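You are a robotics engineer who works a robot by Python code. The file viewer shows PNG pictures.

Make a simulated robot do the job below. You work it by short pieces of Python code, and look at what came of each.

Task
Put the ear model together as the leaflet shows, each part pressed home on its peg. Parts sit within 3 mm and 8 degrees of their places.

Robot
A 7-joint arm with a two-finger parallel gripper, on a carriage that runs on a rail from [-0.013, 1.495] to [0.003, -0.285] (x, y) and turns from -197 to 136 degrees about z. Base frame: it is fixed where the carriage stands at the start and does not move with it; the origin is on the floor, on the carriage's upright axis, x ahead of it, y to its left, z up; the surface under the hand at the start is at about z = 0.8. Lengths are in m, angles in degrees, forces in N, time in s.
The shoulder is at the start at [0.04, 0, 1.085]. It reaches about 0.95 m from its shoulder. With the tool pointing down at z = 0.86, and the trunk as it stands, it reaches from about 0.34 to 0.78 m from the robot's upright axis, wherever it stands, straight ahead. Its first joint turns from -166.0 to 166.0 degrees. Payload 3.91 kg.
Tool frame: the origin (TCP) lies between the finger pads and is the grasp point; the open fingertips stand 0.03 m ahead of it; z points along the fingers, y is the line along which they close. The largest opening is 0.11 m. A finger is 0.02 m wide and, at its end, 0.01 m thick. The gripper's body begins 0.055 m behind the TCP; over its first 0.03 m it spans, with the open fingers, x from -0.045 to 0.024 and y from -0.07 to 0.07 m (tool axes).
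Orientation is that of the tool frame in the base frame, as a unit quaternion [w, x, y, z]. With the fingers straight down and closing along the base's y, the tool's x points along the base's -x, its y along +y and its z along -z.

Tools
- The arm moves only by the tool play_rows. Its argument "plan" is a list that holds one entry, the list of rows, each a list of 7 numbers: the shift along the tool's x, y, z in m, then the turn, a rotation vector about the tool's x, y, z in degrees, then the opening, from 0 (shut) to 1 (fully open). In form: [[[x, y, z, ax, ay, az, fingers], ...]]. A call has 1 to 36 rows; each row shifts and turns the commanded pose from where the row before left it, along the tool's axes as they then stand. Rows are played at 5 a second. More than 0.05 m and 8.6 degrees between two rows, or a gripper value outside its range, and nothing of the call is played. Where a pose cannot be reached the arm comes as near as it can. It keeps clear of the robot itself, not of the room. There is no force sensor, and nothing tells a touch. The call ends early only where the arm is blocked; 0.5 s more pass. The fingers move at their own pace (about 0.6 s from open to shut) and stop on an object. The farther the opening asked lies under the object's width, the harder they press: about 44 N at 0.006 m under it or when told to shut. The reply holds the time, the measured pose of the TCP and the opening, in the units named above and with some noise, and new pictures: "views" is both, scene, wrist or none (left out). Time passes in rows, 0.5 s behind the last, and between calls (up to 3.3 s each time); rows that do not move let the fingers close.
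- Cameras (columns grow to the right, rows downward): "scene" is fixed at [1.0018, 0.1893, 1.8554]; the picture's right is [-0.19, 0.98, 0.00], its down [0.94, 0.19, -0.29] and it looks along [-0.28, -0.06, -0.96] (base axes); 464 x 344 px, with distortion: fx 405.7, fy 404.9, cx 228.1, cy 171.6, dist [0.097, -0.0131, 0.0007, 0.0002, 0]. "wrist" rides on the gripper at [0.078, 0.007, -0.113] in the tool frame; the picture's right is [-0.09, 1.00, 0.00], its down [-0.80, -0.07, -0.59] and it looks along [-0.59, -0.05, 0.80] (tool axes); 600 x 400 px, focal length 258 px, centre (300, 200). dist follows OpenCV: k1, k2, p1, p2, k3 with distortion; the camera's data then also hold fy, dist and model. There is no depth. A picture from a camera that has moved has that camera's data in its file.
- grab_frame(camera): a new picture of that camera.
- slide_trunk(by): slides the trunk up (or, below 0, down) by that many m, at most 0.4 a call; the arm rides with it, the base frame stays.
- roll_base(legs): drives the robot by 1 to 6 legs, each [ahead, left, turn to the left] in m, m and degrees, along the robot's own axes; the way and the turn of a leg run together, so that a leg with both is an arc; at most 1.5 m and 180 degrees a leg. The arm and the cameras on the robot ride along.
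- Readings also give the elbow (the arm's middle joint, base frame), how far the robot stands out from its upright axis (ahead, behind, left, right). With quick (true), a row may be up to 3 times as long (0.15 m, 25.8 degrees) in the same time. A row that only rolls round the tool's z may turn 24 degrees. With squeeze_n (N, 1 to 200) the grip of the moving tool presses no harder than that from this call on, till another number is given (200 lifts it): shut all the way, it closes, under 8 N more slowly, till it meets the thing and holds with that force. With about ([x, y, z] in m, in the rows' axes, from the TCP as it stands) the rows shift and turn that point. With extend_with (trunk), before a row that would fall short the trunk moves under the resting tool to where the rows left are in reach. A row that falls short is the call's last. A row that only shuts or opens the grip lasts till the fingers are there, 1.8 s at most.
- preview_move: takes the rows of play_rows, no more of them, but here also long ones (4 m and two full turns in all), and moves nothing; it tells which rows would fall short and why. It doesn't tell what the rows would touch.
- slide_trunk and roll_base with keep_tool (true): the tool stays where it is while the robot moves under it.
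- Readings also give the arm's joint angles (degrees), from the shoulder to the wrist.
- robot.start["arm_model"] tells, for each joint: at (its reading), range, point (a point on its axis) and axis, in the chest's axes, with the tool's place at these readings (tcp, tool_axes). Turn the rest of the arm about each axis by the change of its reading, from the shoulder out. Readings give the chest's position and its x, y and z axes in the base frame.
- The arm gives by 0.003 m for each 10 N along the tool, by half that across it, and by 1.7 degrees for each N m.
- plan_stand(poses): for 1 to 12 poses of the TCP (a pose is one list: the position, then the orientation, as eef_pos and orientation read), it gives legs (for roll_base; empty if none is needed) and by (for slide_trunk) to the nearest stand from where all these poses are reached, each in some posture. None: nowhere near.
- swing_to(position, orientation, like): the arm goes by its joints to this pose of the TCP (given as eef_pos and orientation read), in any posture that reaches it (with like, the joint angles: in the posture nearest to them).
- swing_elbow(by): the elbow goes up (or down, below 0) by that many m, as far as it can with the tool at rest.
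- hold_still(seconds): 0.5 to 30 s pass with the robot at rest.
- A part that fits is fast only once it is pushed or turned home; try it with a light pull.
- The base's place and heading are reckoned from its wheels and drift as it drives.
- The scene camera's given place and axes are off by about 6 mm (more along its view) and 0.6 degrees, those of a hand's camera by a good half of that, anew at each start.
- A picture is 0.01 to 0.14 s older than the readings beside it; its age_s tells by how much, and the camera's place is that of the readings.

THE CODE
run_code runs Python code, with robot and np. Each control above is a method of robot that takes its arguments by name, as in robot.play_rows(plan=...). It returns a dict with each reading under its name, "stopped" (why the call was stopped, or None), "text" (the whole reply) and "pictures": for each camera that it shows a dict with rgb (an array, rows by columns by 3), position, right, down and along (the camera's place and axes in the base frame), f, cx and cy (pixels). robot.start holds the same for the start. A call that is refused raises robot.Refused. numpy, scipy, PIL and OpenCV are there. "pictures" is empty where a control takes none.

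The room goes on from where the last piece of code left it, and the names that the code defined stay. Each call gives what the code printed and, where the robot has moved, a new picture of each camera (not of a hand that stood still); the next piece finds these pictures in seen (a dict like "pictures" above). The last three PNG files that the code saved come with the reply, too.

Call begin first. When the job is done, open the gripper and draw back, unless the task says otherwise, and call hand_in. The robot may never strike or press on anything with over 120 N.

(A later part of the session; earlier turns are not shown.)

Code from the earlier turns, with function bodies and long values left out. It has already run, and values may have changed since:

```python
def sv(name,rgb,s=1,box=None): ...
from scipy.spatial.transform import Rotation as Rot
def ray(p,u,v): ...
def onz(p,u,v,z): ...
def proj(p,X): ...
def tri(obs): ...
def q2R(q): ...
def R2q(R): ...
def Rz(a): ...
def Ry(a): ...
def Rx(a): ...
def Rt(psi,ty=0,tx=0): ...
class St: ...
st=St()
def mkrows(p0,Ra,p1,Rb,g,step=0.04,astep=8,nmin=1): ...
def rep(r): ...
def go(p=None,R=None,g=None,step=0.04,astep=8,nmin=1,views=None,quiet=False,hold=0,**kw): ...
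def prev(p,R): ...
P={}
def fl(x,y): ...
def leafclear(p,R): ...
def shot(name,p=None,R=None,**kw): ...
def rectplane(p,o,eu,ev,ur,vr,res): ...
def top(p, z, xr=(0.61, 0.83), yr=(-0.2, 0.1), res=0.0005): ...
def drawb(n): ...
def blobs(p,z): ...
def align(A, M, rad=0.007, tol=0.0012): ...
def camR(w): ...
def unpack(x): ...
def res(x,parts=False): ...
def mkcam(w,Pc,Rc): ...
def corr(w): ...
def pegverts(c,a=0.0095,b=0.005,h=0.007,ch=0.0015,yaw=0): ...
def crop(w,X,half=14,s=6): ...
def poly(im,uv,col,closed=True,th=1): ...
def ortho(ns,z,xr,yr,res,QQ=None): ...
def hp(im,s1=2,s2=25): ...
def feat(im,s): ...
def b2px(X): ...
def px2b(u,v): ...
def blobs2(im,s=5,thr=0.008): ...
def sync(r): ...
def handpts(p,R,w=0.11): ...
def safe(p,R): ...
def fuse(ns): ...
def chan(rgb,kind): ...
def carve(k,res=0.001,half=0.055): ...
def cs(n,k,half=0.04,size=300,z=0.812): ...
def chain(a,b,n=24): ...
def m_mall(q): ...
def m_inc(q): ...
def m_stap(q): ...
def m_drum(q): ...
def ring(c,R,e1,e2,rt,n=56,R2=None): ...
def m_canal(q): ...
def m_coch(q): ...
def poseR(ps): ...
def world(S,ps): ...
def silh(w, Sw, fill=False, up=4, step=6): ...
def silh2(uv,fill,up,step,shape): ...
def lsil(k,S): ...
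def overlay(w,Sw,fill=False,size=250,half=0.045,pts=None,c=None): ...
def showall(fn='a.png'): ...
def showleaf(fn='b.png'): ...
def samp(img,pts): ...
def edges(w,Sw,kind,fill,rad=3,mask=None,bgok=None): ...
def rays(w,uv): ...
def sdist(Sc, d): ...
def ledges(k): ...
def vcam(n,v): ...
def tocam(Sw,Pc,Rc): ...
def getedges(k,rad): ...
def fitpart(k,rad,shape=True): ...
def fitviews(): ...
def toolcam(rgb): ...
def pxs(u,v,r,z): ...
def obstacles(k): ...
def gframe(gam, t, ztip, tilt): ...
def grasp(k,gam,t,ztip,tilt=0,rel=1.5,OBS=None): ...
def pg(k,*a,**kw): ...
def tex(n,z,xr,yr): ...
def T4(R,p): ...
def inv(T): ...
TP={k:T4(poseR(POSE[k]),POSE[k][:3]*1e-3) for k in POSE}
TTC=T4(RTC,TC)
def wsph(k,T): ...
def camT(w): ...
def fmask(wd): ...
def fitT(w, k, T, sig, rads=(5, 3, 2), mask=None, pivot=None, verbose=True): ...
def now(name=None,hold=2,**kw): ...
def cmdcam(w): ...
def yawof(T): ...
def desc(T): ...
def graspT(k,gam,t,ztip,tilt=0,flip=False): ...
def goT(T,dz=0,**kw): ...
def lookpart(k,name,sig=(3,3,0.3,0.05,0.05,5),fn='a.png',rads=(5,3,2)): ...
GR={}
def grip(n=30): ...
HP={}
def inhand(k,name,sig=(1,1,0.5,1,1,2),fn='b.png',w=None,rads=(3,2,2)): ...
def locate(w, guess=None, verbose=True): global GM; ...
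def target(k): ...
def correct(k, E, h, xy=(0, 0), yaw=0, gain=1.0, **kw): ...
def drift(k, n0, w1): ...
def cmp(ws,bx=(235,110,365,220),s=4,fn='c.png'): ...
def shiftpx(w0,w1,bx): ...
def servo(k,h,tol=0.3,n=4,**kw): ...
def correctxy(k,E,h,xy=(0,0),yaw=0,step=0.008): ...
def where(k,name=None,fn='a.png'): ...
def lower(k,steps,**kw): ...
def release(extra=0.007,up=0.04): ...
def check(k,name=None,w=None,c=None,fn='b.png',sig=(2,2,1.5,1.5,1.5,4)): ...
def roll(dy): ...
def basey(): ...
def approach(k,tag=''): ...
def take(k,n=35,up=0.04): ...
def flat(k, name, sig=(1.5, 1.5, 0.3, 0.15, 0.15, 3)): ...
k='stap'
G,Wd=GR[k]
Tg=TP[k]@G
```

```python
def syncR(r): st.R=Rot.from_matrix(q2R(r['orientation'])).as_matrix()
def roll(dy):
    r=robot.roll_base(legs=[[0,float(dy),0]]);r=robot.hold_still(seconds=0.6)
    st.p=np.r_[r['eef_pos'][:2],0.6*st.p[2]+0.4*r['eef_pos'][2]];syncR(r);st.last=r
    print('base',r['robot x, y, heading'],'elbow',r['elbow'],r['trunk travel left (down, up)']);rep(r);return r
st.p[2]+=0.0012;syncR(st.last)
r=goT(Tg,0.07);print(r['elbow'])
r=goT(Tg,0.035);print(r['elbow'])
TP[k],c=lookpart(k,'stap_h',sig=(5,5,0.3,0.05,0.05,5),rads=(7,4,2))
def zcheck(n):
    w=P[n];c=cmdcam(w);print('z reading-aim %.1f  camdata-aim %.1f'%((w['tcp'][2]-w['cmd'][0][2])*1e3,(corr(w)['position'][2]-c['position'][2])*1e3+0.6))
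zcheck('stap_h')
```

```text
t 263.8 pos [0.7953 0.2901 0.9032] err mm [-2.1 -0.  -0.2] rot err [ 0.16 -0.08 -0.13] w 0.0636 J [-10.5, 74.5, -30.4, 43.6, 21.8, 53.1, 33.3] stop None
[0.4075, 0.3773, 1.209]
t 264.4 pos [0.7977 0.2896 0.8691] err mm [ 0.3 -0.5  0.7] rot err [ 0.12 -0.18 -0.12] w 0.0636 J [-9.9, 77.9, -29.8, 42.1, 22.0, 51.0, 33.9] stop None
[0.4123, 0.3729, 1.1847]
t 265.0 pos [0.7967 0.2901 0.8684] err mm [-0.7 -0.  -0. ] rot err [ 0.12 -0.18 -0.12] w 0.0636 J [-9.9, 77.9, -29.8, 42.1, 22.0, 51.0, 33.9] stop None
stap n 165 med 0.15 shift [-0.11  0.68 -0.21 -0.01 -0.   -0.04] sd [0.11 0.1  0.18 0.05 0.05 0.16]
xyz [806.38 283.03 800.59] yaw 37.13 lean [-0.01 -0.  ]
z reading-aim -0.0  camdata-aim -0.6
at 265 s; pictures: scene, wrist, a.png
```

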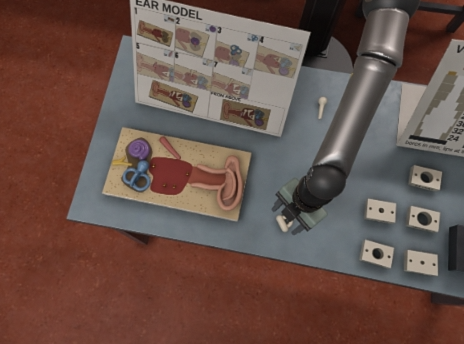

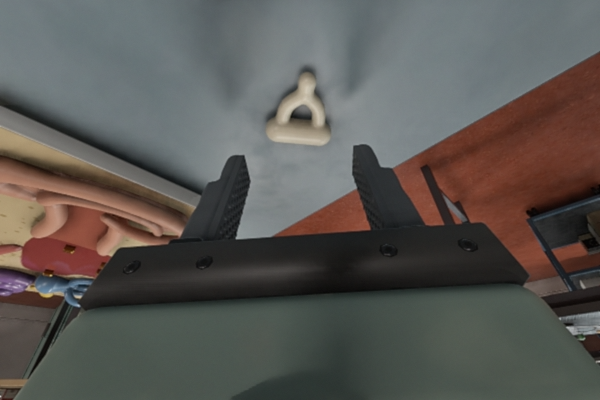

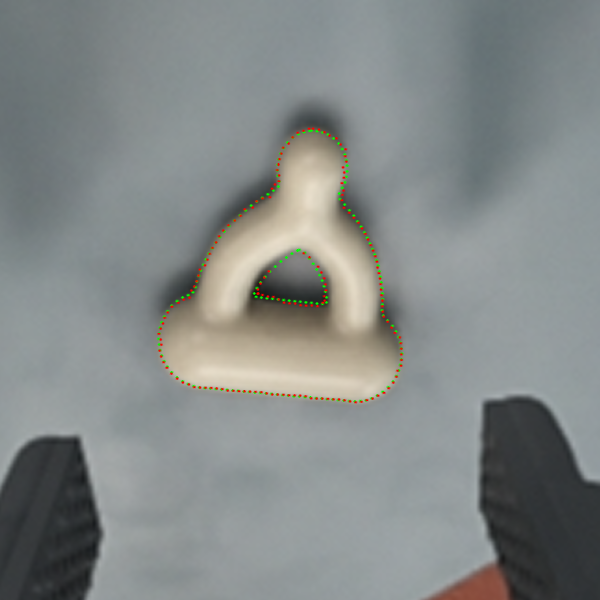

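```python
GR[k]=graspT(k,13,2.8,0.6,tilt=-17);pg(k,13,2.8,1.4,-17)
c=approach(k);zcheck('stap_h2');zcheck('stap_h3');print(st.last['elbow'])
```

```text
stap (13, 2.8, 1.4, -17) W 46.0 cone 7.8 clear 3.7 edge [6. 0.] cont [[-6.1, -6.1], [0.2, 0.2]] tip [-0.5  2.8  4.3]
t 266.4 pos [0.7982 0.2905 0.8445] err mm [ 0.6 -0.1 -0.3] rot err [ 0.12 -0.18 -0.08] w 0.0636 J [-9.5, 80.4, -29.5, 40.5, 22.0, 50.0, 34.5] stop None
stap n 171 med 0.15 shift [ 0.15  0.39 -0.26 -0.    0.   -0.09] sd [0.12 0.1  0.16 0.05 0.05 0.16]
xyz [806.54 283.42 800.33] yaw 37.04 lean [-0.01 -0.  ]
t 268.1 pos [0.7978 0.2904 0.8328] err mm [ 0.  -0.6  0.3] rot err [ 0.12 -0.18  0.01] w 0.0636 J [-9.2, 82.0, -29.4, 38.9, 22.0, 49.8, 35.1] stop None
stap n 174 med 0.12 shift [-0.32 -0.78  0.23 -0.01 -0.01 -0.15] sd [0.12 0.11 0.15 0.05 0.05 0.15]
xyz [806.21 282.64 800.56] yaw 36.89 lean [-0.02 -0.01]
hand in part frame xyz [-1.74 11.73 31.99] yaw 103.13 lean [16.3   3.89] 
wanted             xyz [-2.44 11.31 32.21] yaw 103.00 lean [16.32  3.77]
z reading-aim -0.3  camdata-aim 1.1
z reading-aim 0.3  camdata-aim 0.1
[0.4172, 0.3696, 1.1572]
at 268 s; pictures: scene, wrist, a.png
```

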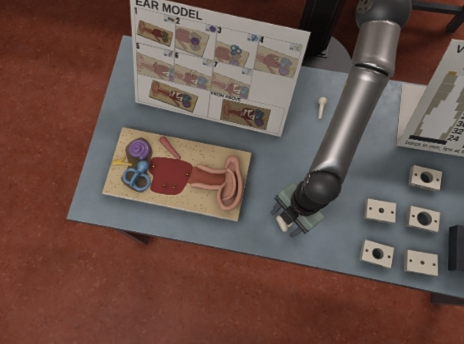

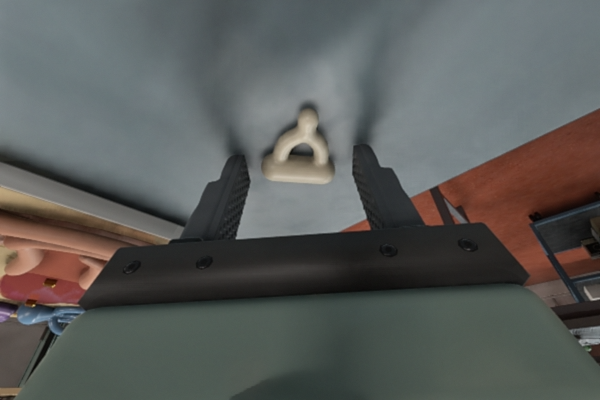

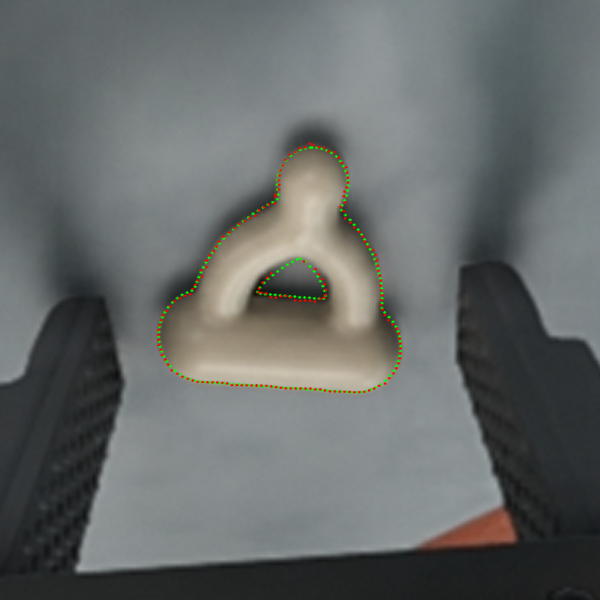

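```python
H=take(k,25,0.03)
```

```text
t 269.9 pos [0.798  0.2913 0.8338] err mm [0.2 0.3 1.3] rot err [ 0.03 -0.15 -0.11] w 0.0435 J [-9.3, 81.9, -29.4, 39.2, 22.0, 49.5, 35.0] stop None
t 270.6 pos [0.798  0.2913 0.8338] err mm [0.2 0.3 1.3] rot err [ 0.03 -0.15 -0.11] w 0.0435 J [-9.3, 81.9, -29.4, 39.2, 22.0, 49.5, 35.0] stop None
stap n 151 med 0.15 shift [ 0.98  0.79 -0.07 -0.35  0.23 -1.58] sd [0.18 0.16 0.2  0.31 0.28 0.21]
xyz [807.19 283.43 800.49] yaw 35.30 lean [-0.36  0.23]
in hand xyz [-3.54 11.51 32.06] yaw 104.55 lean [16.12  4.82]
t 272.8 pos [0.7982 0.2912 0.8628] err mm [0.4 0.2 0.3] rot err [ 0.15 -0.05  0.15] w 0.0 J [-9.7, 78.5, -29.3, 41.4, 21.5, 50.7, 34.3] stop None
stap n 10 med 0.62 shift [-0.2   1.61 -0.18 -2.35 -0.4  -0.64] sd [0.71 0.5  0.49 2.65 2.56 1.81]
in hand xyz [-5.    8.82 32.5 ] yaw 104.76 lean [14.    5.98] | world xyz [806.94 285.07 830.29] yaw 34.63 lean [-2.67 -0.05]
at 273 s; pictures: scene, wrist, a.png, b.png
```

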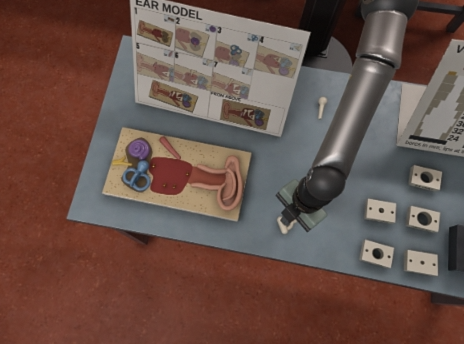

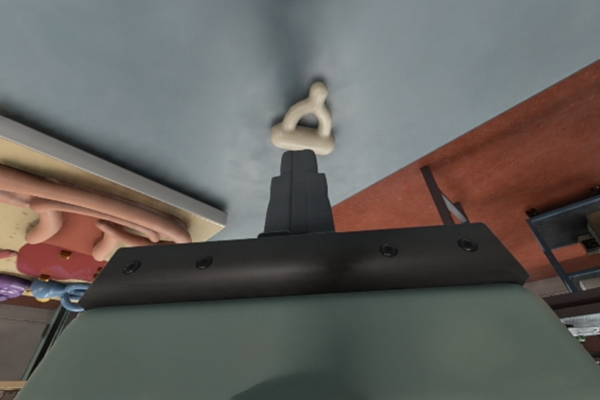

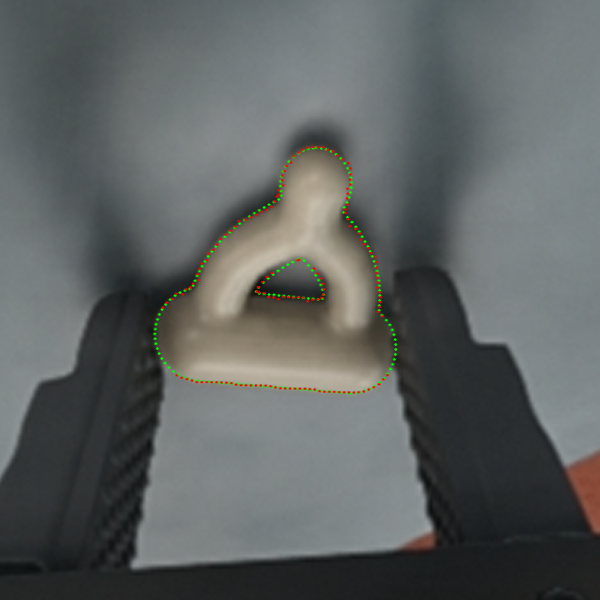

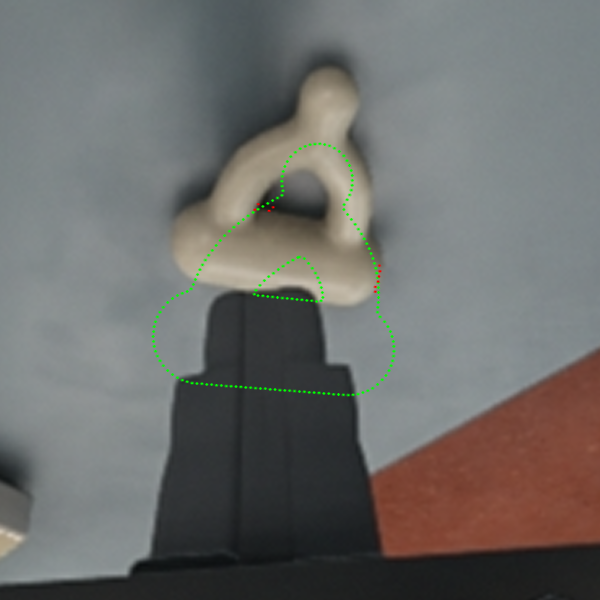

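```python
go(g=0.65,hold=2)
w=now('stap_s');c=cmdcam(w)
T0=TP[k].copy()
a=onz(c,303,139,0.806);b=onz(c,319,91,0.805);print(a,b)
T0=T4(Rz(np.degrees(np.arctan2(*(b-a)[1::-1]))-90),np.r_[a[:2],0.8006]);print(desc(T0))
TP[k],e=fitT(c,k,T0,(4,4,0.3,0.05,0.05,8),(6,4,2),mask=fmask(w['wd']));print(desc(TP[k]))
sv('a.png',overlay(c,wsph(k,TP[k]),False,600,0.055,e))
cmp([P['stap_h3'],P['stap_g']],(225,100,375,210),5)
```

```text
t 273.9 pos [0.7982 0.2912 0.8628] err mm [0.4 0.2 0.3] rot err [ 0.15 -0.05  0.15] w 0.0715 J [-9.7, 78.5, -29.3, 41.4, 21.5, 50.7, 34.3] stop None
t 274.6 pos [0.7982 0.2912 0.8628] err mm [0.4 0.2 0.3] rot err [ 0.15 -0.05  0.15] w 0.0715 J [-9.7, 78.5, -29.3, 41.4, 21.5, 50.7, 34.3] stop None
[0.8103 0.2851 0.806 ] [0.7917 0.3163 0.805 ]
xyz [810.31 285.05 800.6 ] yaw 30.79 lean [-0.  0.]
stap n 164 med 0.18 shift [ 0.37 -0.58 -0.17 -0.   -0.    0.24] sd [0.12 0.1  0.18 0.05 0.05 0.17]
xyz [810.68 284.48 800.43] yaw 31.04 lean [-0. -0.]
at 275 s; pictures: scene, wrist, a.png, c.png
```

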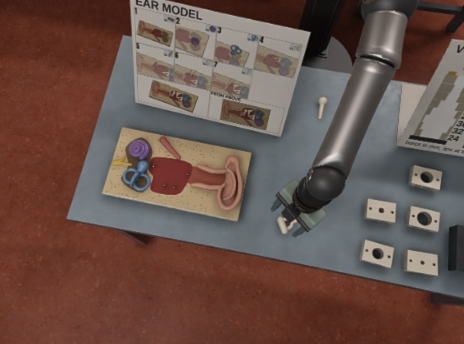

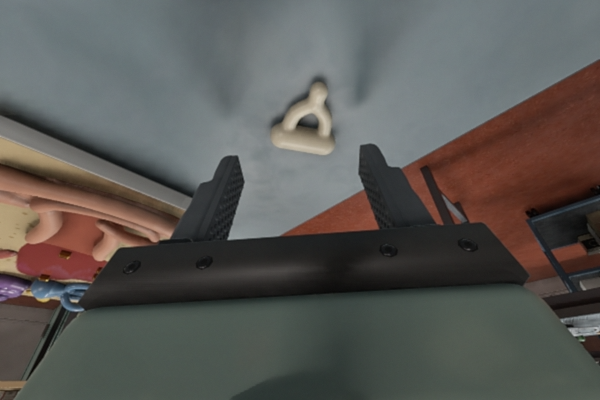

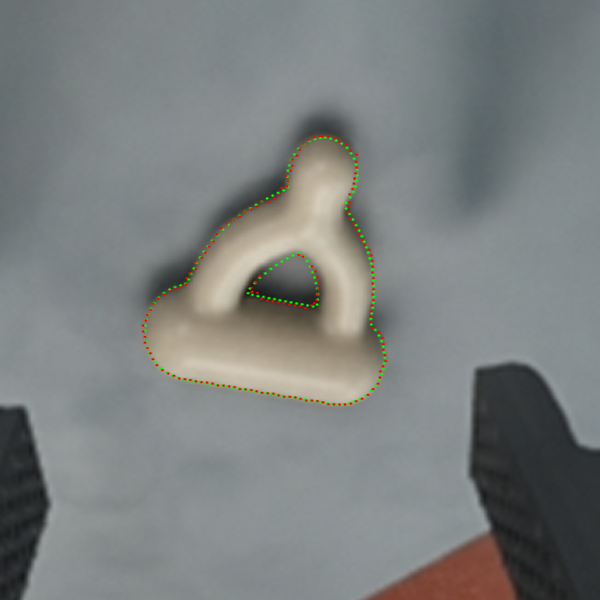

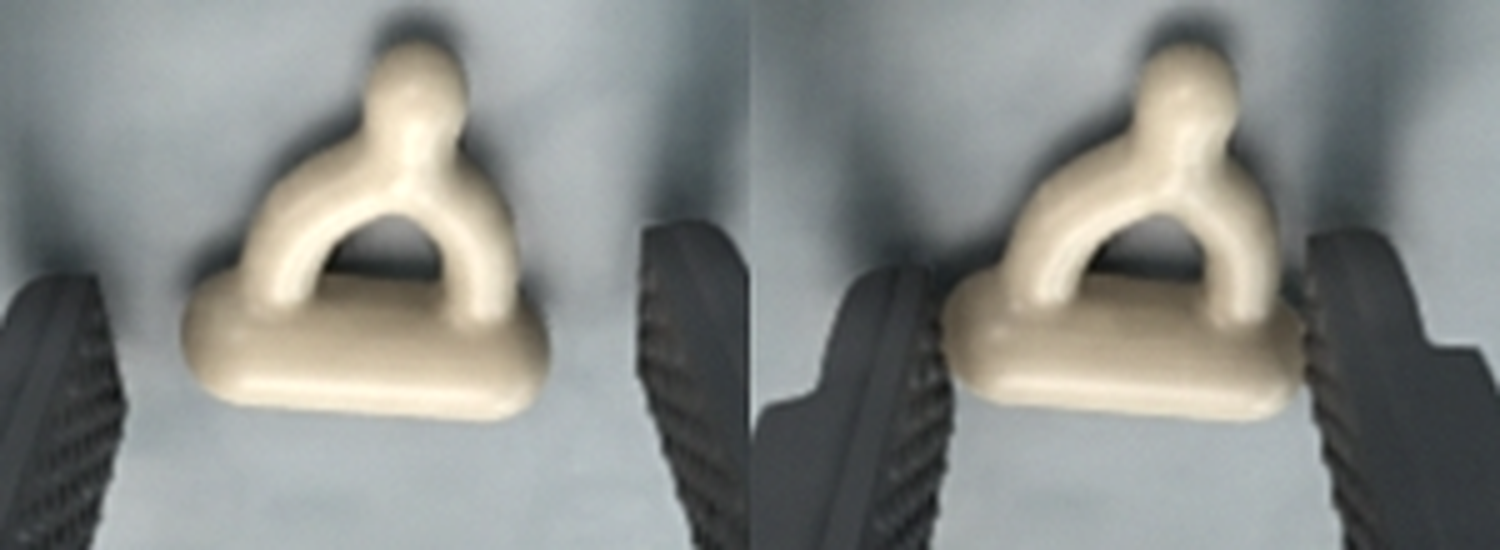

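```python
GR[k]=graspT(k,6,-4.5,0.2,tilt=-22);pg(k,6,-4.5,1.0,-22);G,Wd=GR[k]
Tg=TP[k]@G;prev(Tg[:3,3],Tg[:3,:3])
goT(Tg,0.025,g=(Wd+0.016)/0.11)
c=approach(k,'b');zcheck('stap_h2b');zcheck('stap_h3b');print(st.last['elbow'])
```

```text
stap (6, -4.5, 1.0, -22) W 46.6 cone 3.5 clear -0.9 edge [0. 0.] cont [[2.6, 2.6], [5.4, 5.4]] tip [ 0.7 -4.5  4.7]
every row is in reach
t 275.5 pos [0.8067 0.2892 0.8582] err mm [-0.1 -0.8  1. ] rot err [ 0.06 -0.17  0.02] w 0.0625 J [-11.5, 83.4, -36.1, 34.4, 20.3, 53.9, 52.7] stop None
t 276.7 pos [0.8073 0.29   0.8452] err mm [0.5 0.  1. ] rot err [-0.01 -0.26  0.13] w 0.0625 J [-11.2, 84.9, -36.0, 33.1, 20.2, 53.6, 53.1] stop None
stap n 183 med 0.15 shift [-0.59 -0.1  -0.32 -0.01  0.   -0.23] sd [0.09 0.13 0.15 0.05 0.05 0.15]
xyz [810.09 284.38 800.1 ] yaw 30.80 lean [-0.01 -0.  ]
t 278.3 pos [0.8073 0.2889 0.8327] err mm [ 1.1 -1.   0.8] rot err [ 0.04 -0.33 -0.04] w 0.0625 J [-10.8, 86.4, -36.0, 32.0, 20.2, 53.3, 54.1] stop None
stap n 184 med 0.11 shift [ 0.75  0.78  0.33 -0.01 -0.01  0.38] sd [0.1  0.13 0.14 0.05 0.05 0.15]
xyz [810.84 285.17 800.43] yaw 31.19 lean [-0.02 -0.01]
hand in part frame xyz [-1.51  6.44 31.44] yaw 95.58 lean [21.48  2.2 ] 
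wanted             xyz [-0.51  6.72 31.76] yaw 96.00 lean [21.35  2.24]
z reading-aim 1.0  camdata-aim 1.7
z reading-aim 0.8  camdata-aim 0.2
[0.4174, 0.3798, 1.1313]
at 278 s; pictures: scene, wrist, a.png
```

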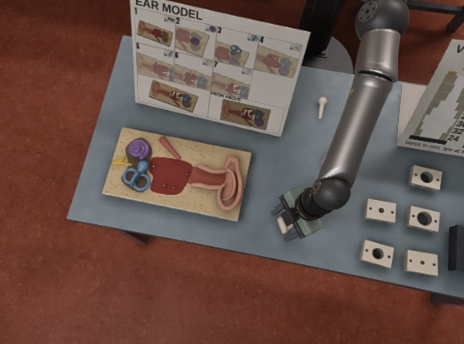

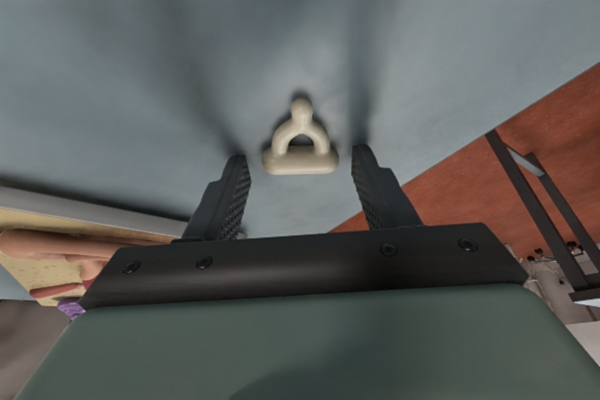

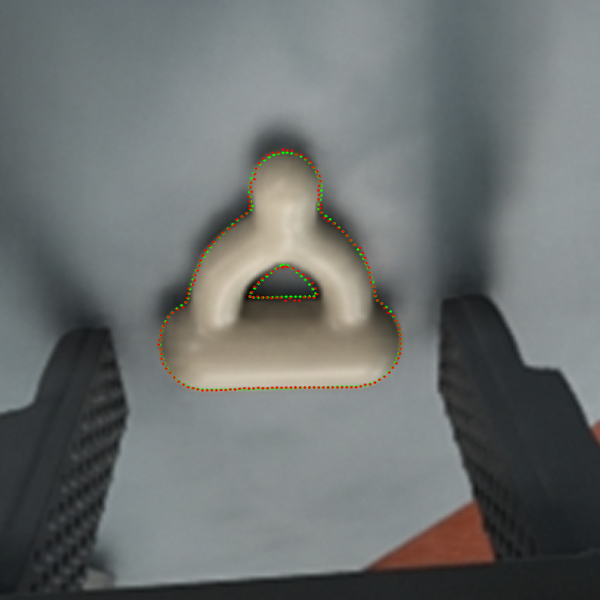

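```python
def relpose(k,name=None,sig=(2,2,2,0.05,0.05,1)):
    w=now(name,quiet=True);c=cmdcam(w);return w,c
w0=P['stap_h3b'];bx=(262,92,342,180)
for i in range(4):
    go(st.p-[0,0,0.0006],quiet=True);w,c=relpose(k);print('aim %.1f'%(st.p[2]*1e3),'read',w['tcp'],'cam',w['position'],shiftpx(w0,w,bx))
c0=cmdcam(w0);X=TP[k][:3,3]+[0,0,0.005];print('px per mm down',proj(c0,X+[0,0,0.001])-proj(c0,X))
```

```text
aim 831.3 read [0.8074 0.289  0.8322] cam [0.742  0.3863 0.9068] (0.995, array([-0.14,  0.72], dtype=float32))
aim 830.7 read [0.8071 0.2897 0.8317] cam [0.7441 0.3854 0.9067] (0.995, array([-0.11,  0.81], dtype=float32))
aim 830.1 read [0.8071 0.2897 0.8317] cam [0.7441 0.3854 0.9067] (0.996, array([-0.13,  0.84], dtype=float32))
aim 829.5 read [0.8071 0.2897 0.8316] cam [0.7441 0.3855 0.9065] (0.995, array([-0.12,  0.92], dtype=float32))
px per mm down [[0.0727 1.287 ]]
at 283 s; pictures: scene, wrist
```

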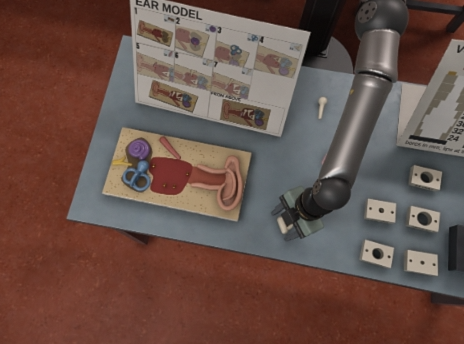

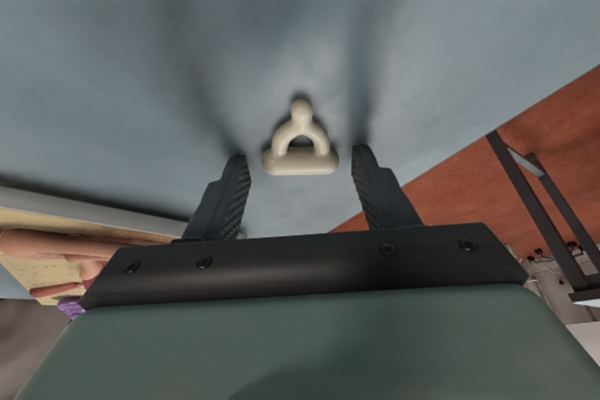

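```python
go(st.p+[0,0,0.002],quiet=True)
grip(15)
T1,c=lookpart(k,'stap_g2',sig=(3,3,0.3,0.3,0.3,5));HP[k]=TTC@inv(camT(c))@T1
go(st.p+[0,0,0.003],step=0.0015)
w=now('stap_l2',hold=5);print(shiftpx(P['stap_g2'],w,(275,100,330,172)))
cmp([P['stap_g2'],w],(225,85,375,195),5)
```

```text
t 285.1 pos [0.8077 0.289  0.8313] err mm [ 1.5 -0.9 -0.2] rot err [-0.05 -0.01 -0.04] w 0.0453 J [-10.8, 86.7, -36.1, 31.4, 20.0, 53.7, 54.3] stop None
t 285.8 pos [0.8077 0.289  0.8313] err mm [ 1.5 -0.9 -0.2] rot err [-0.05 -0.01 -0.04] w 0.0453 J [-10.8, 86.7, -36.1, 31.4, 20.0, 53.7, 54.3] stop None
stap n 158 med 0.14 shift [-0.39 -0.93  0.19 -0.21 -0.07 -0.12] sd [0.14 0.18 0.17 0.22 0.22 0.2 ]
xyz [810.45 284.24 800.62] yaw 31.07 lean [-0.23 -0.08]
t 286.5 pos [0.8055 0.2898 0.8341] err mm [-0.7 -0.1 -0.4] rot err [-0.05 -0.01 -0.04] w 0.0453 J [-10.9, 86.3, -36.0, 31.9, 20.0, 53.6, 54.2] stop None
t 287.8 pos [0.8055 0.2898 0.8339] err mm [-0.7 -0.1 -0.6] rot err [-0.05 -0.01 -0.04] w 0.0453 J [-10.9, 86.3, -36.0, 31.9, 20.0, 53.7, 54.2] stop None
(0.895, array([ 0.2 , -0.62], dtype=float32))
at 288 s; pictures: scene, wrist, a.png, c.png
```

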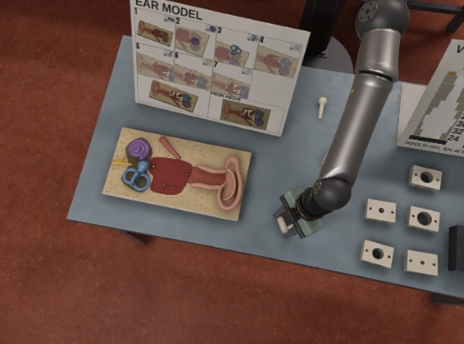

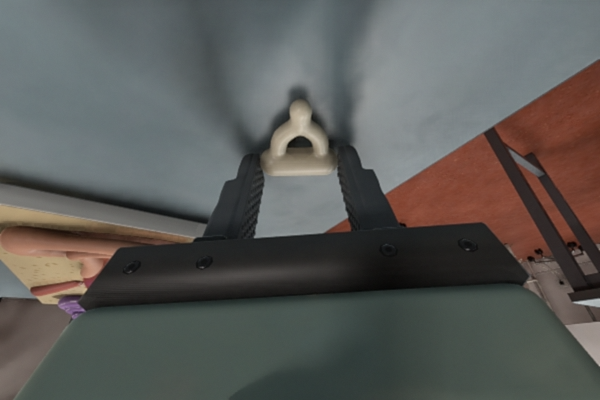

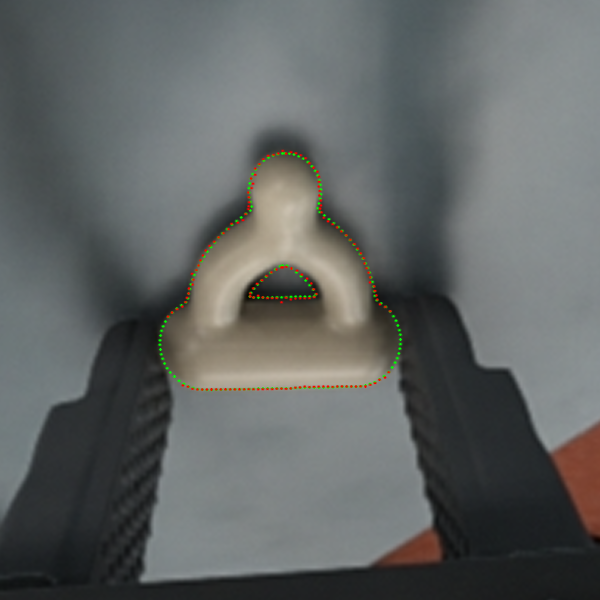

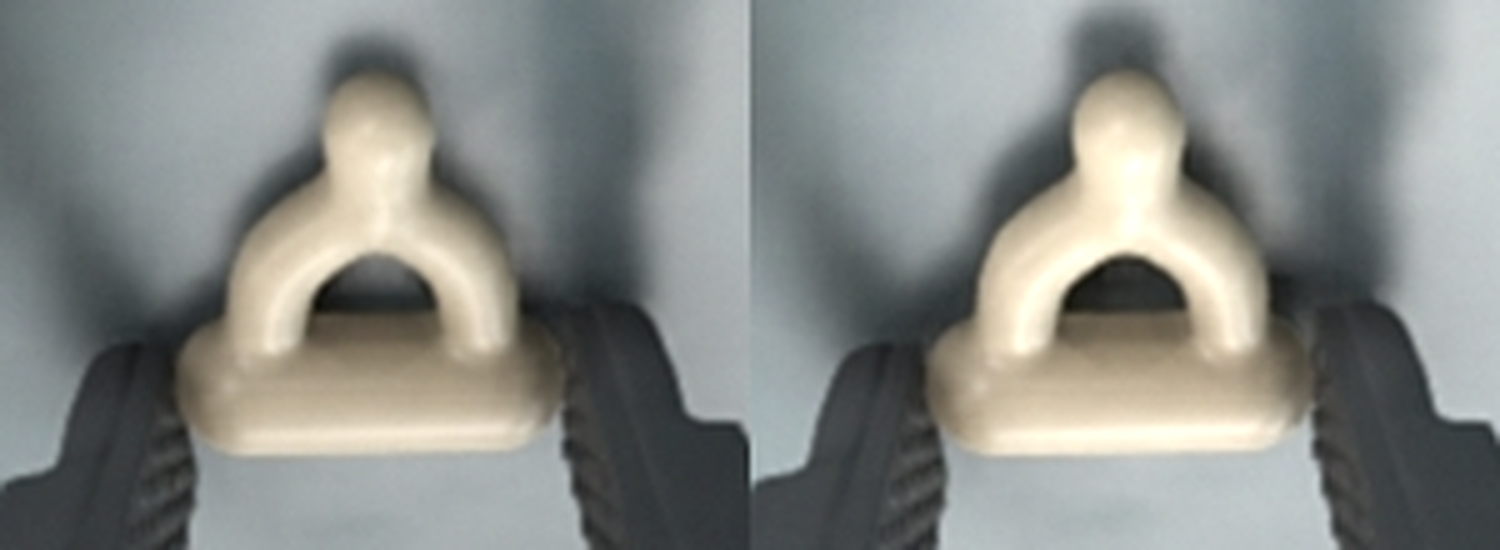

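```python
go(st.p+[0,0,0.001],quiet=True)
go(st.p+[-0.11,0.01,0],step=0.012)
w=now('stap_l3');print(shiftpx(P['stap_l2'],w,(275,100,330,172)))
for i in range(3):
    go(st.p-[0,0,0.0015],quiet=True);w=now(quiet=True);print(st.p[2],w['tcp'],w['position'],w['wd'])
c=cmdcam(w);TP[k]=camT(c)@inv(TTC)@HP[k];TP[k]=T4(Rz(yawof(TP[k])),np.r_[TP[k][:2,3],0.8006]);print(desc(TP[k]))
go(st.p+[0,0,0.0007],quiet=True)
release(0.016,0.03)
TP[k],c=lookpart(k,'stap_s2',sig=(5,5,0.3,0.05,0.05,5),rads=(7,4,2))
```

```text
t 290.9 pos [0.6962 0.2996 0.8356] err mm [-0.  -0.3  0.1] rot err [ 0.05 -0.06 -0.02] w 0.0453 J [-23.4, 68.1, -34.1, 77.9, 23.2, 29.8, 46.0] stop None
t 291.6 pos [0.6964 0.2996 0.8357] err mm [ 0.2 -0.3  0.2] rot err [-0.05 -0.01 -0.04] w 0.0453 J [-23.4, 68.1, -34.1, 77.8, 23.2, 29.9, 46.1] stop None
(0.965, array([ 0.18, -0.12], dtype=float32))
0.8339637248868244 [0.6967 0.2988 0.8349] [0.6332 0.3975 0.9087] 0.0453
0.8324637248868244 [0.6959 0.301  0.8313] [0.6333 0.3982 0.9075] 0.0453
0.8309637248868245 [0.6955 0.2998 0.8322] [0.6332 0.398  0.9059] 0.0453
xyz [700.43 294.26 800.6 ] yaw 31.07 lean [-0.  0.]
t 296.8 pos [0.6954 0.2998 0.8322] err mm [-0.8 -0.1  0.5] rot err [-0.05 -0.01 -0.04] w 0.0613 J [-23.3, 68.6, -34.0, 77.6, 23.2, 29.7, 46.1] stop None
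t 298.5 pos [0.6956 0.3006 0.8622] err mm [-0.6  0.7  0.5] rot err [-0.05 -0.01 -0.04] w 0.0613 J [-24.0, 65.3, -34.9, 78.9, 22.4, 31.5, 45.7] stop None
t 299.2 pos [0.6955 0.3002 0.8621] err mm [-0.7  0.3  0.4] rot err [-0.05 -0.01 -0.04] w 0.0613 J [-24.0, 65.4, -34.9, 78.9, 22.4, 31.6, 45.8] stop None
stap n 176 med 0.15 shift [-0.17 -0.05  0.01 -0.01  0.   -0.01] sd [0.09 0.13 0.17 0.05 0.05 0.16]
xyz [700.27 294.21 800.61] yaw 31.05 lean [-0.01  0.  ]
at 299 s; pictures: scene, wrist, a.png
```

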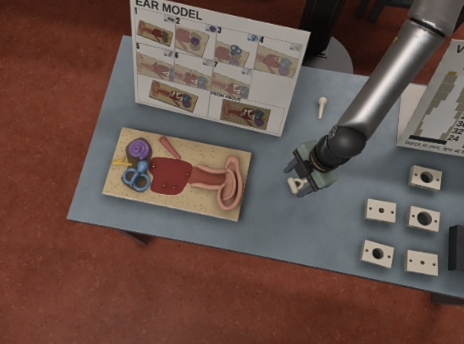

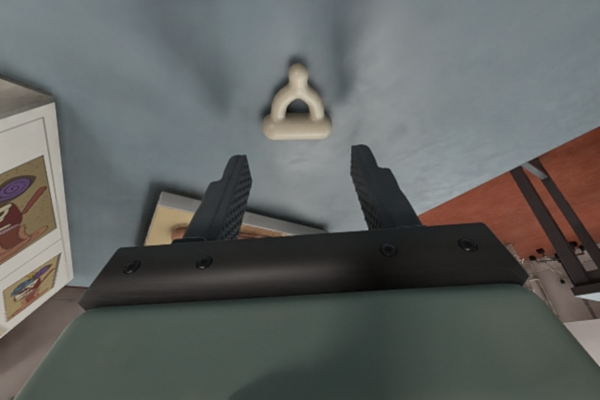

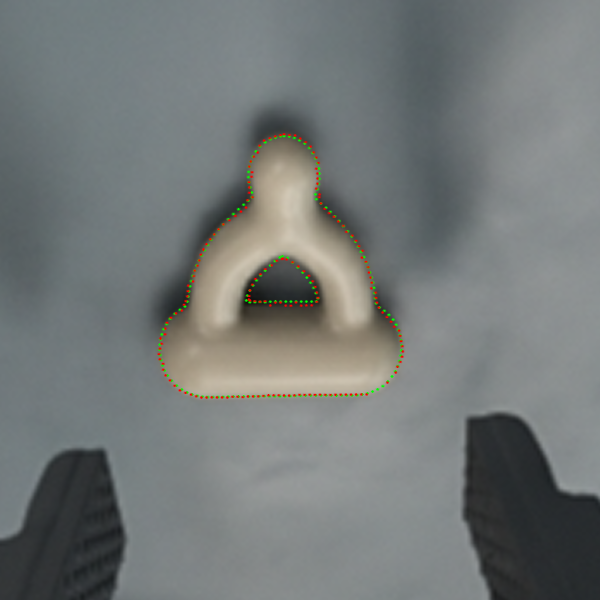

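```python
for gam in (10,13,16):
    for t in (2.5,3.5,4.5): pg(k,gam,t,0.8)
GR[k]=graspT(k,14,3.2,0.0);G,Wd=GR[k];pg(k,14,3.2,0.8)
Tg=TP[k]@G;goT(Tg,0.03,g=(Wd+0.016)/0.11)
c=approach(k,'c');zcheck('stap_h2c');zcheck('stap_h3c')
```

```text
stap (10, 2.5, 0.8) W 46.4 cone 6.2 clear 0.6 edge [0. 0.] cont [[-5.0, -5.0], [0.0, 0.0]] tip [-0.2  2.5  0.8]
stap (10, 3.5, 0.8) W 46.4 cone 6.2 clear 1.5 edge [0. 0.] cont [[-6.0, -6.0], [-1.0, -1.0]] tip [-0.4  3.5  0.8]
stap (10, 4.5, 0.8) W 46.4 cone 6.2 clear 2.3 edge [0. 0.] cont [[-7.0, -7.0], [-2.0, -2.0]] tip [-0.6  4.5  0.8]
stap (13, 2.5, 0.8) W 46.1 cone 8.1 clear 2.1 edge [0. 0.] cont [[-5.8, -5.8], [0.8, 0.8]] tip [-0.4  2.5  0.8]
stap (13, 3.5, 0.8) W 46.1 cone 8.1 clear 3.0 edge [0. 0.] cont [[-6.8, -6.8], [-0.2, -0.2]] tip [-0.6  3.5  0.8]
stap (13, 4.5, 0.8) W 46.1 cone 8.1 clear 3.9 edge [0. 0.] cont [[-7.8, -7.8], [-1.2, -1.2]] tip [-0.8  4.4  0.8]
stap (16, 2.5, 0.8) W 45.7 cone 10.0 clear 3.6 edge [0. 0.] cont [[-6.5, -6.5], [1.5, 1.5]] tip [-0.5  2.5  0.8]
stap (16, 3.5, 0.8) W 45.7 cone 10.0 clear 4.5 edge [0. 0.] cont [[-7.5, -7.5], [0.5, 0.5]] tip [-0.8  3.4  0.8]
stap (16, 4.5, 0.8) W 45.7 cone 10.0 clear 5.5 edge [0. 0.] cont [[-8.5, -8.5], [-0.5, -0.5]] tip [-1.1  4.4  0.8]
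stap (14, 3.2, 0.8) W 45.9 cone 8.7 clear 3.3 edge [0. 0.] cont [[-6.7, -6.7], [0.3, 0.3]] tip [-0.6  3.2  0.8]
t 300.3 pos [0.6988 0.2979 0.8606] err mm [ 0.7  1.3 -0. ] rot err [-0.31  0.13  0.17] w 0.0613 J [-8.1, 66.4, -21.0, 64.6, 23.9, 53.1, 29.3] stop None
t 301.7 pos [0.6985 0.2975 0.8417] err mm [ 0.4  0.9 -0.9] rot err [-0.35  0.02  0.02] w 0.0613 J [-7.8, 68.2, -20.6, 64.0, 24.1, 51.7, 29.3] stop None
stap n 192 med 0.13 shift [-0.08 -0.24  0.24 -0.   -0.   -0.33] sd [0.07 0.07 0.17 0.05 0.05 0.14]
xyz [700.19 293.97 800.86] yaw 30.73 lean [-0.01  0.  ]
t 303.4 pos [0.698  0.2966 0.8312] err mm [-0.1  0.2  0.3] rot err [ 0.06  0.11 -0.11] w 0.0613 J [-7.4, 69.4, -20.2, 63.2, 24.5, 51.3, 29.4] stop None
stap n 202 med 0.16 shift [-0.48  0.32 -0.56  0.   -0.01  0.17] sd [0.07 0.07 0.16 0.05 0.05 0.14]
xyz [699.71 294.29 800.29] yaw 30.89 lean [-0.01 -0.01]
hand in part frame xyz [-0.33  2.64 30.56] yaw 103.83 lean [ 0.   -0.03] 
wanted             xyz [-0.58  3.15 30.  ] yaw 104.00 lean [-0.  0.]
z reading-aim -0.9  camdata-aim -1.0
z reading-aim 0.3  camdata-aim 0.8
at 303 s; pictures: scene, wrist, a.png
```

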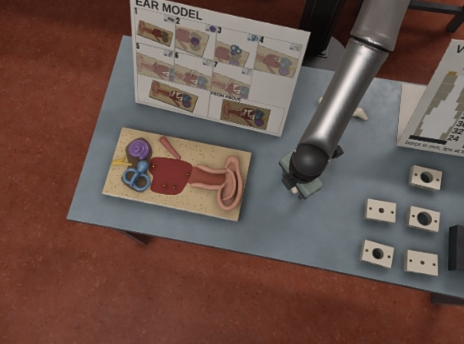

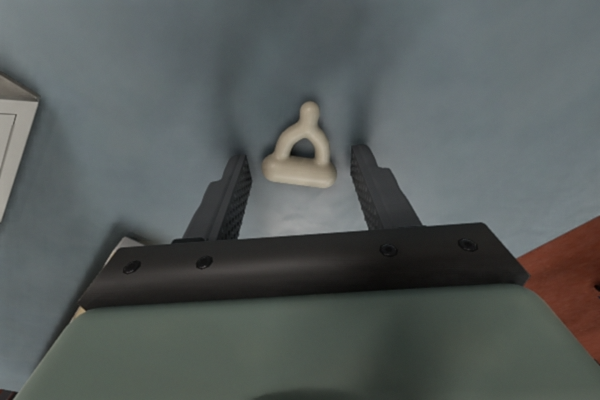

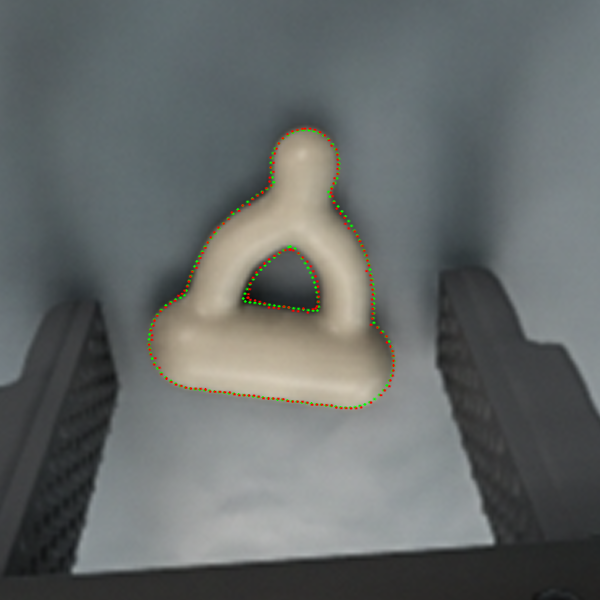

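```python
go(st.p-[0,0,0.0006],quiet=True)
TP[k],c=lookpart(k,'stap_h3');print('hand in part frame',desc(inv(TP[k])@camT(c)@inv(TTC)))
grip(16)
T1,c=lookpart(k,'stap_g3',sig=(3,3,0.3,0.3,0.3,5));HP[k]=TTC@inv(camT(c))@T1;print(desc(inv(HP[k])))
go(st.p+[0,0,0.003],step=0.0015)
w=now('stap_l3');bx=(270,100,335,185);print(shiftpx(P['stap_g3'],w,bx))
robot.hold_still(seconds=4);w2=now('stap_l4');print(shiftpx(w,w2,bx))
cmp([P['stap_g3'],w2],(225,85,375,195),5)
```

```text
t 304.5 pos [0.6992 0.2966 0.8305] err mm [1.1 0.2 0.2] rot err [ 0.06  0.11 -0.11] w 0.0613 J [-7.4, 69.6, -20.1, 63.2, 24.5, 51.2, 29.4] stop None
stap n 202 med 0.14 shift [-0.03 -0.09  0.15 -0.   -0.01 -0.09] sd [0.07 0.07 0.16 0.05 0.05 0.14]
xyz [699.68 294.2  800.44] yaw 30.80 lean [-0.02 -0.02]
hand in part frame xyz [-0.25  2.69 29.81] yaw 103.92 lean [-0.04 -0.12]
t 306.7 pos [0.6986 0.2965 0.8305] err mm [0.5 0.1 0.2] rot err [ 0.06  0.11 -0.11] w 0.0444 J [-7.4, 69.4, -20.1, 63.4, 24.5, 51.1, 29.4] stop None
t 307.4 pos [0.6986 0.2965 0.8305] err mm [0.5 0.1 0.2] rot err [ 0.06  0.11 -0.11] w 0.0444 J [-7.4, 69.4, -20.1, 63.4, 24.5, 51.1, 29.4] stop None
stap n 181 med 0.14 shift [ 0.33  0.23  0.21 -0.05 -0.17 -0.32] sd [0.1  0.09 0.18 0.27 0.26 0.18]
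xyz [700.01 294.43 800.65] yaw 30.48 lean [-0.07 -0.18]
xyz [-0.61  2.59 29.61] yaw 104.24 lean [-0.23 -0.17]
t 308.4 pos [0.698  0.2966 0.8335] err mm [-0.1  0.2  0.2] rot err [ 0.06  0.11 -0.11] w 0.0444 J [-7.4, 69.1, -20.2, 63.5, 24.4, 51.3, 29.4] stop None
t 309.1 pos [0.698  0.2965 0.8335] err mm [-0.1  0.1  0.2] rot err [ 0.06  0.11 -0.11] w 0.0444 J [-7.4, 69.2, -20.2, 63.5, 24.4, 51.3, 29.4] stop None
(0.936, array([ 0.18, -0.47], dtype=float32))
t 313.8 pos [0.698  0.2966 0.8335] err mm [-0.1  0.2  0.2] rot err [ 0.06  0.11 -0.11] w 0.0444 J [-7.4, 69.2, -20.2, 63.5, 24.4, 51.3, 29.4] stop None
(1.0, array([0.02, 0.  ], dtype=float32))
at 314 s; pictures: scene, wrist, a.png, c.png
```

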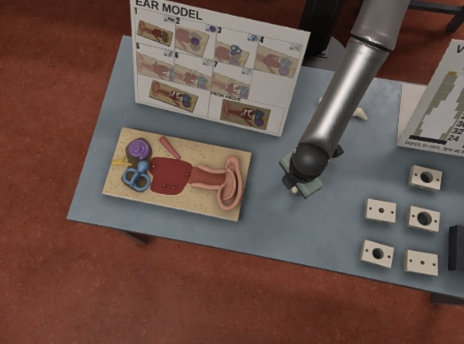

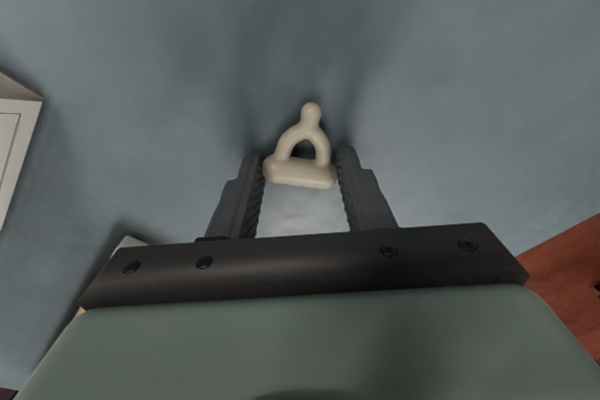

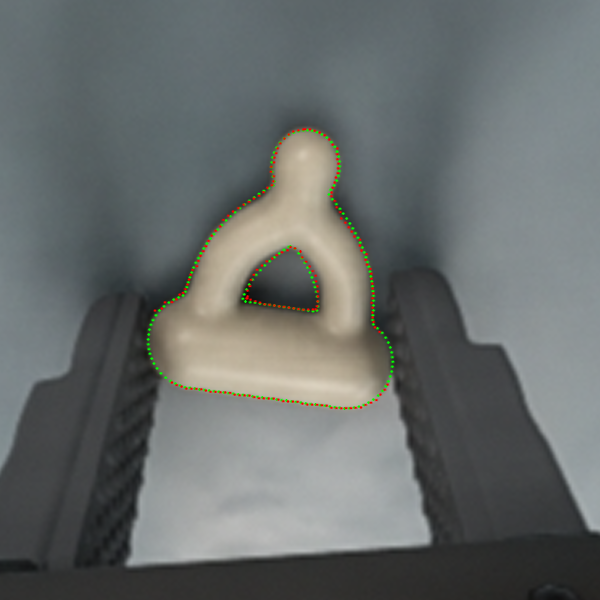

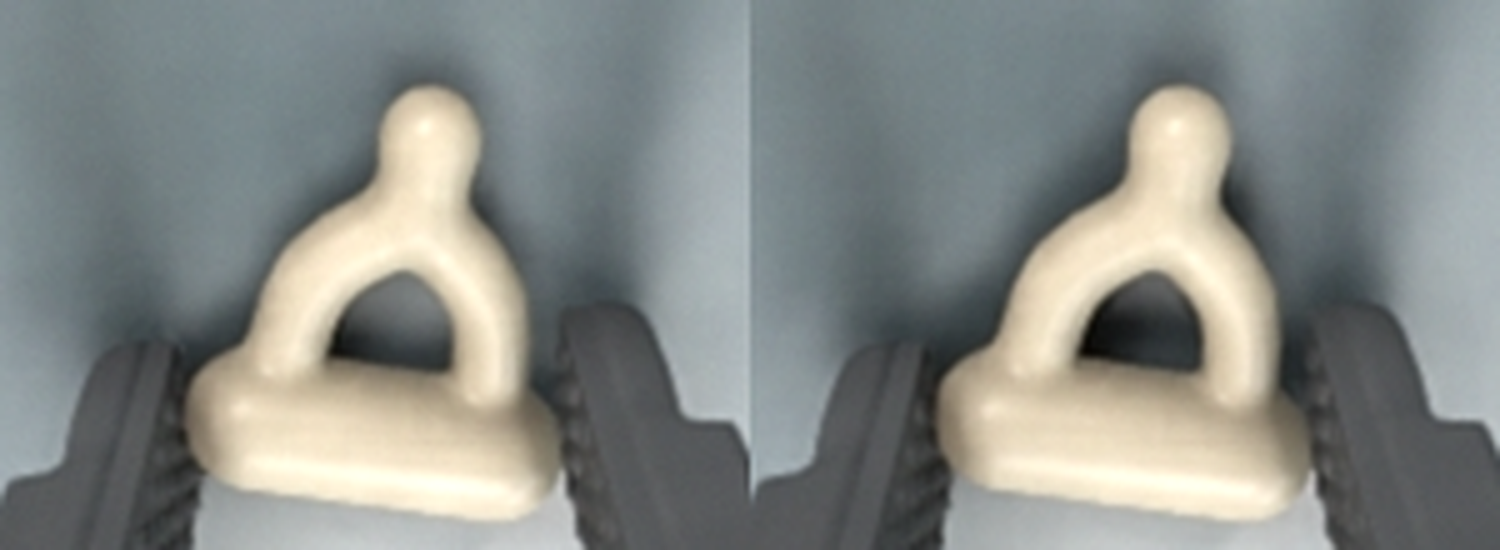

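```python
go(st.p+[0,0,0.03],step=0.01,quiet=True)
w=now('stap_l');HP[k]=flat(k,'stap_l')
Tpl=target(k)@inv(HP[k]);print(desc(Tpl));psi=(yawof(Tpl)+360)%360-180
go([0.69,0.30,0.92],Rt(psi),step=0.025)
roll(-0.05-basey())
E,c,w=where(k)
r=correct(k,E,0.035,step=0.02);print(r['elbow'])
E,c,w=where(k)
```

```text
t 315.6 pos [0.6976 0.2972 0.8636] err mm [-0.5  0.8  0.3] rot err [ 0.06  0.11 -0.11] w 0.0444 J [-7.8, 66.0, -20.6, 64.8, 23.8, 53.1, 29.6] stop None
stap n 180 med 0.25 shift [ 0.55  0.03  0.02 -0.1  -0.07 -0.27] sd [0.09 0.09 0.19 0.15 0.14 0.17]
in hand xyz [-0.74  2.88 29.8 ] yaw 104.19 lean [-0.16 -0.13]
xyz [724.56 -73.37 849.12] yaw 104.19 lean [-0.16 -0.13]
t 316.9 pos [0.6898 0.2989 0.9203] err mm [-0.2 -1.1  0.3] rot err [ 0.11 -0.23  0.19] w 0.0444 J [-12.9, 61.1, -29.1, 68.9, 30.5, 57.2, 55.9] stop None
base [0.0021, -0.0474, -0.2] elbow [0.3828, 0.013, 1.291] [-0.582, 0.008]
t 320.1 pos [ 0.6934 -0.0781  0.92  ] err mm [ 0.  0. -0.] rot err [-0.  0. -0.] w 0.0444 J [-13.0, 61.1, -29.2, 68.9, 30.5, 57.3, 56.3] stop None
aim [693.4 -78.1 920. ] part from its place: xyz [-31.24  -2.79  69.98] yaw -0.31 lean [-0.18 -0.23] w 0.0444
t 322.6 pos [ 0.7235 -0.0735  0.8863] err mm [-1.2  1.9  1.3] rot err [-0.27 -0.16  0.26] w 0.0444 J [-10.7, 69.0, -28.3, 57.3, 30.7, 60.1, 58.8] stop None
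[0.4052, -0.0001, 1.2419]
aim [724.7 -75.4 885. ] part from its place: xyz [ 0.03  0.11 35.31] yaw 0.14 lean [-0.22 -0.18] w 0.0444
at 323 s; pictures: scene, wrist, a.png
```

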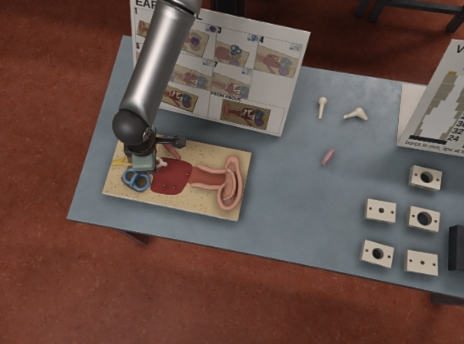

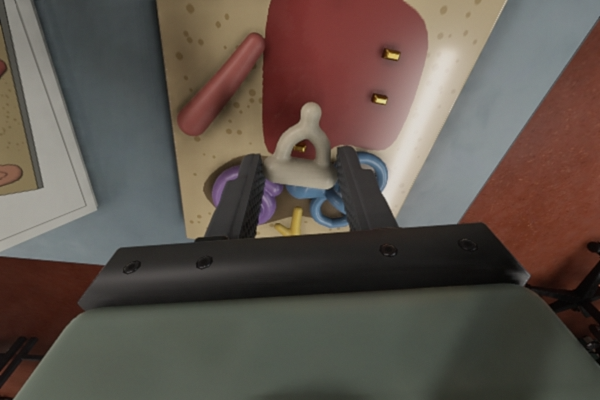

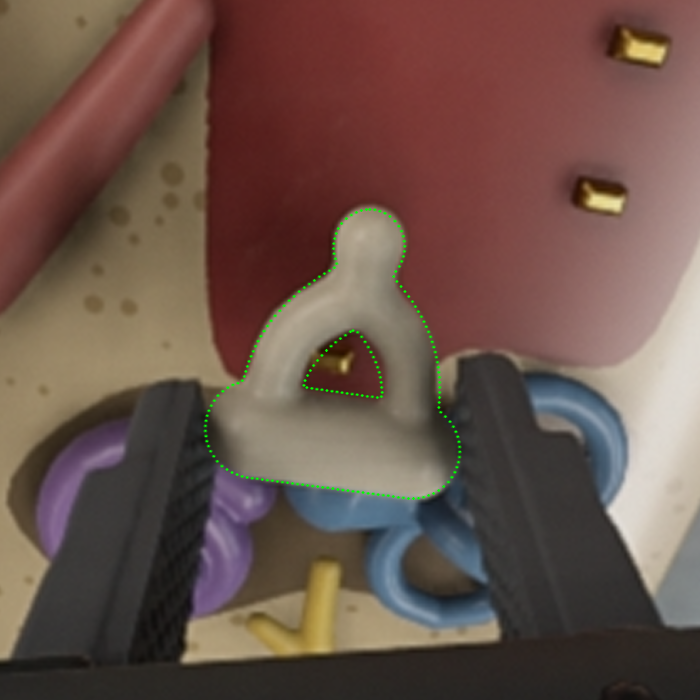

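```python
locate(w)
correctxy(k,E,0.02);E,c,w=where(k)
E,c,w=servo(k,0.0100,tol=0.4,n=4);locate(w);print(st.last['elbow'])
```

```text
located with 27 of 28 med px 0.05 sd [0.2  0.13 0.07 0.74 0.99 0.26] vs data mm [0.2 0.9 0.6]
aim [724.7 -75.5 869.7] part from its place: xyz [-0.15 -0.01 19.82] yaw 0.14 lean [-0.19 -0.18] w 0.0444
aim [724.7 -75.5 869.7] part from its place: xyz [-0.11 -0.01 19.87] yaw 0.15 lean [-0.18 -0.18] w 0.0444
aim [724.8 -75.5 859.9] part from its place: xyz [0.16 0.17 9.95] yaw 0.13 lean [-0.2  -0.17] w 0.0444
located with 34 of 35 med px 0.05 sd [0.14 0.11 0.06 0.71 0.76 0.24] vs data mm [-0.4 -0.7 -0. ]
[0.4103, 0.0029, 1.223]
at 327 s; pictures: scene, wrist, a.png
```

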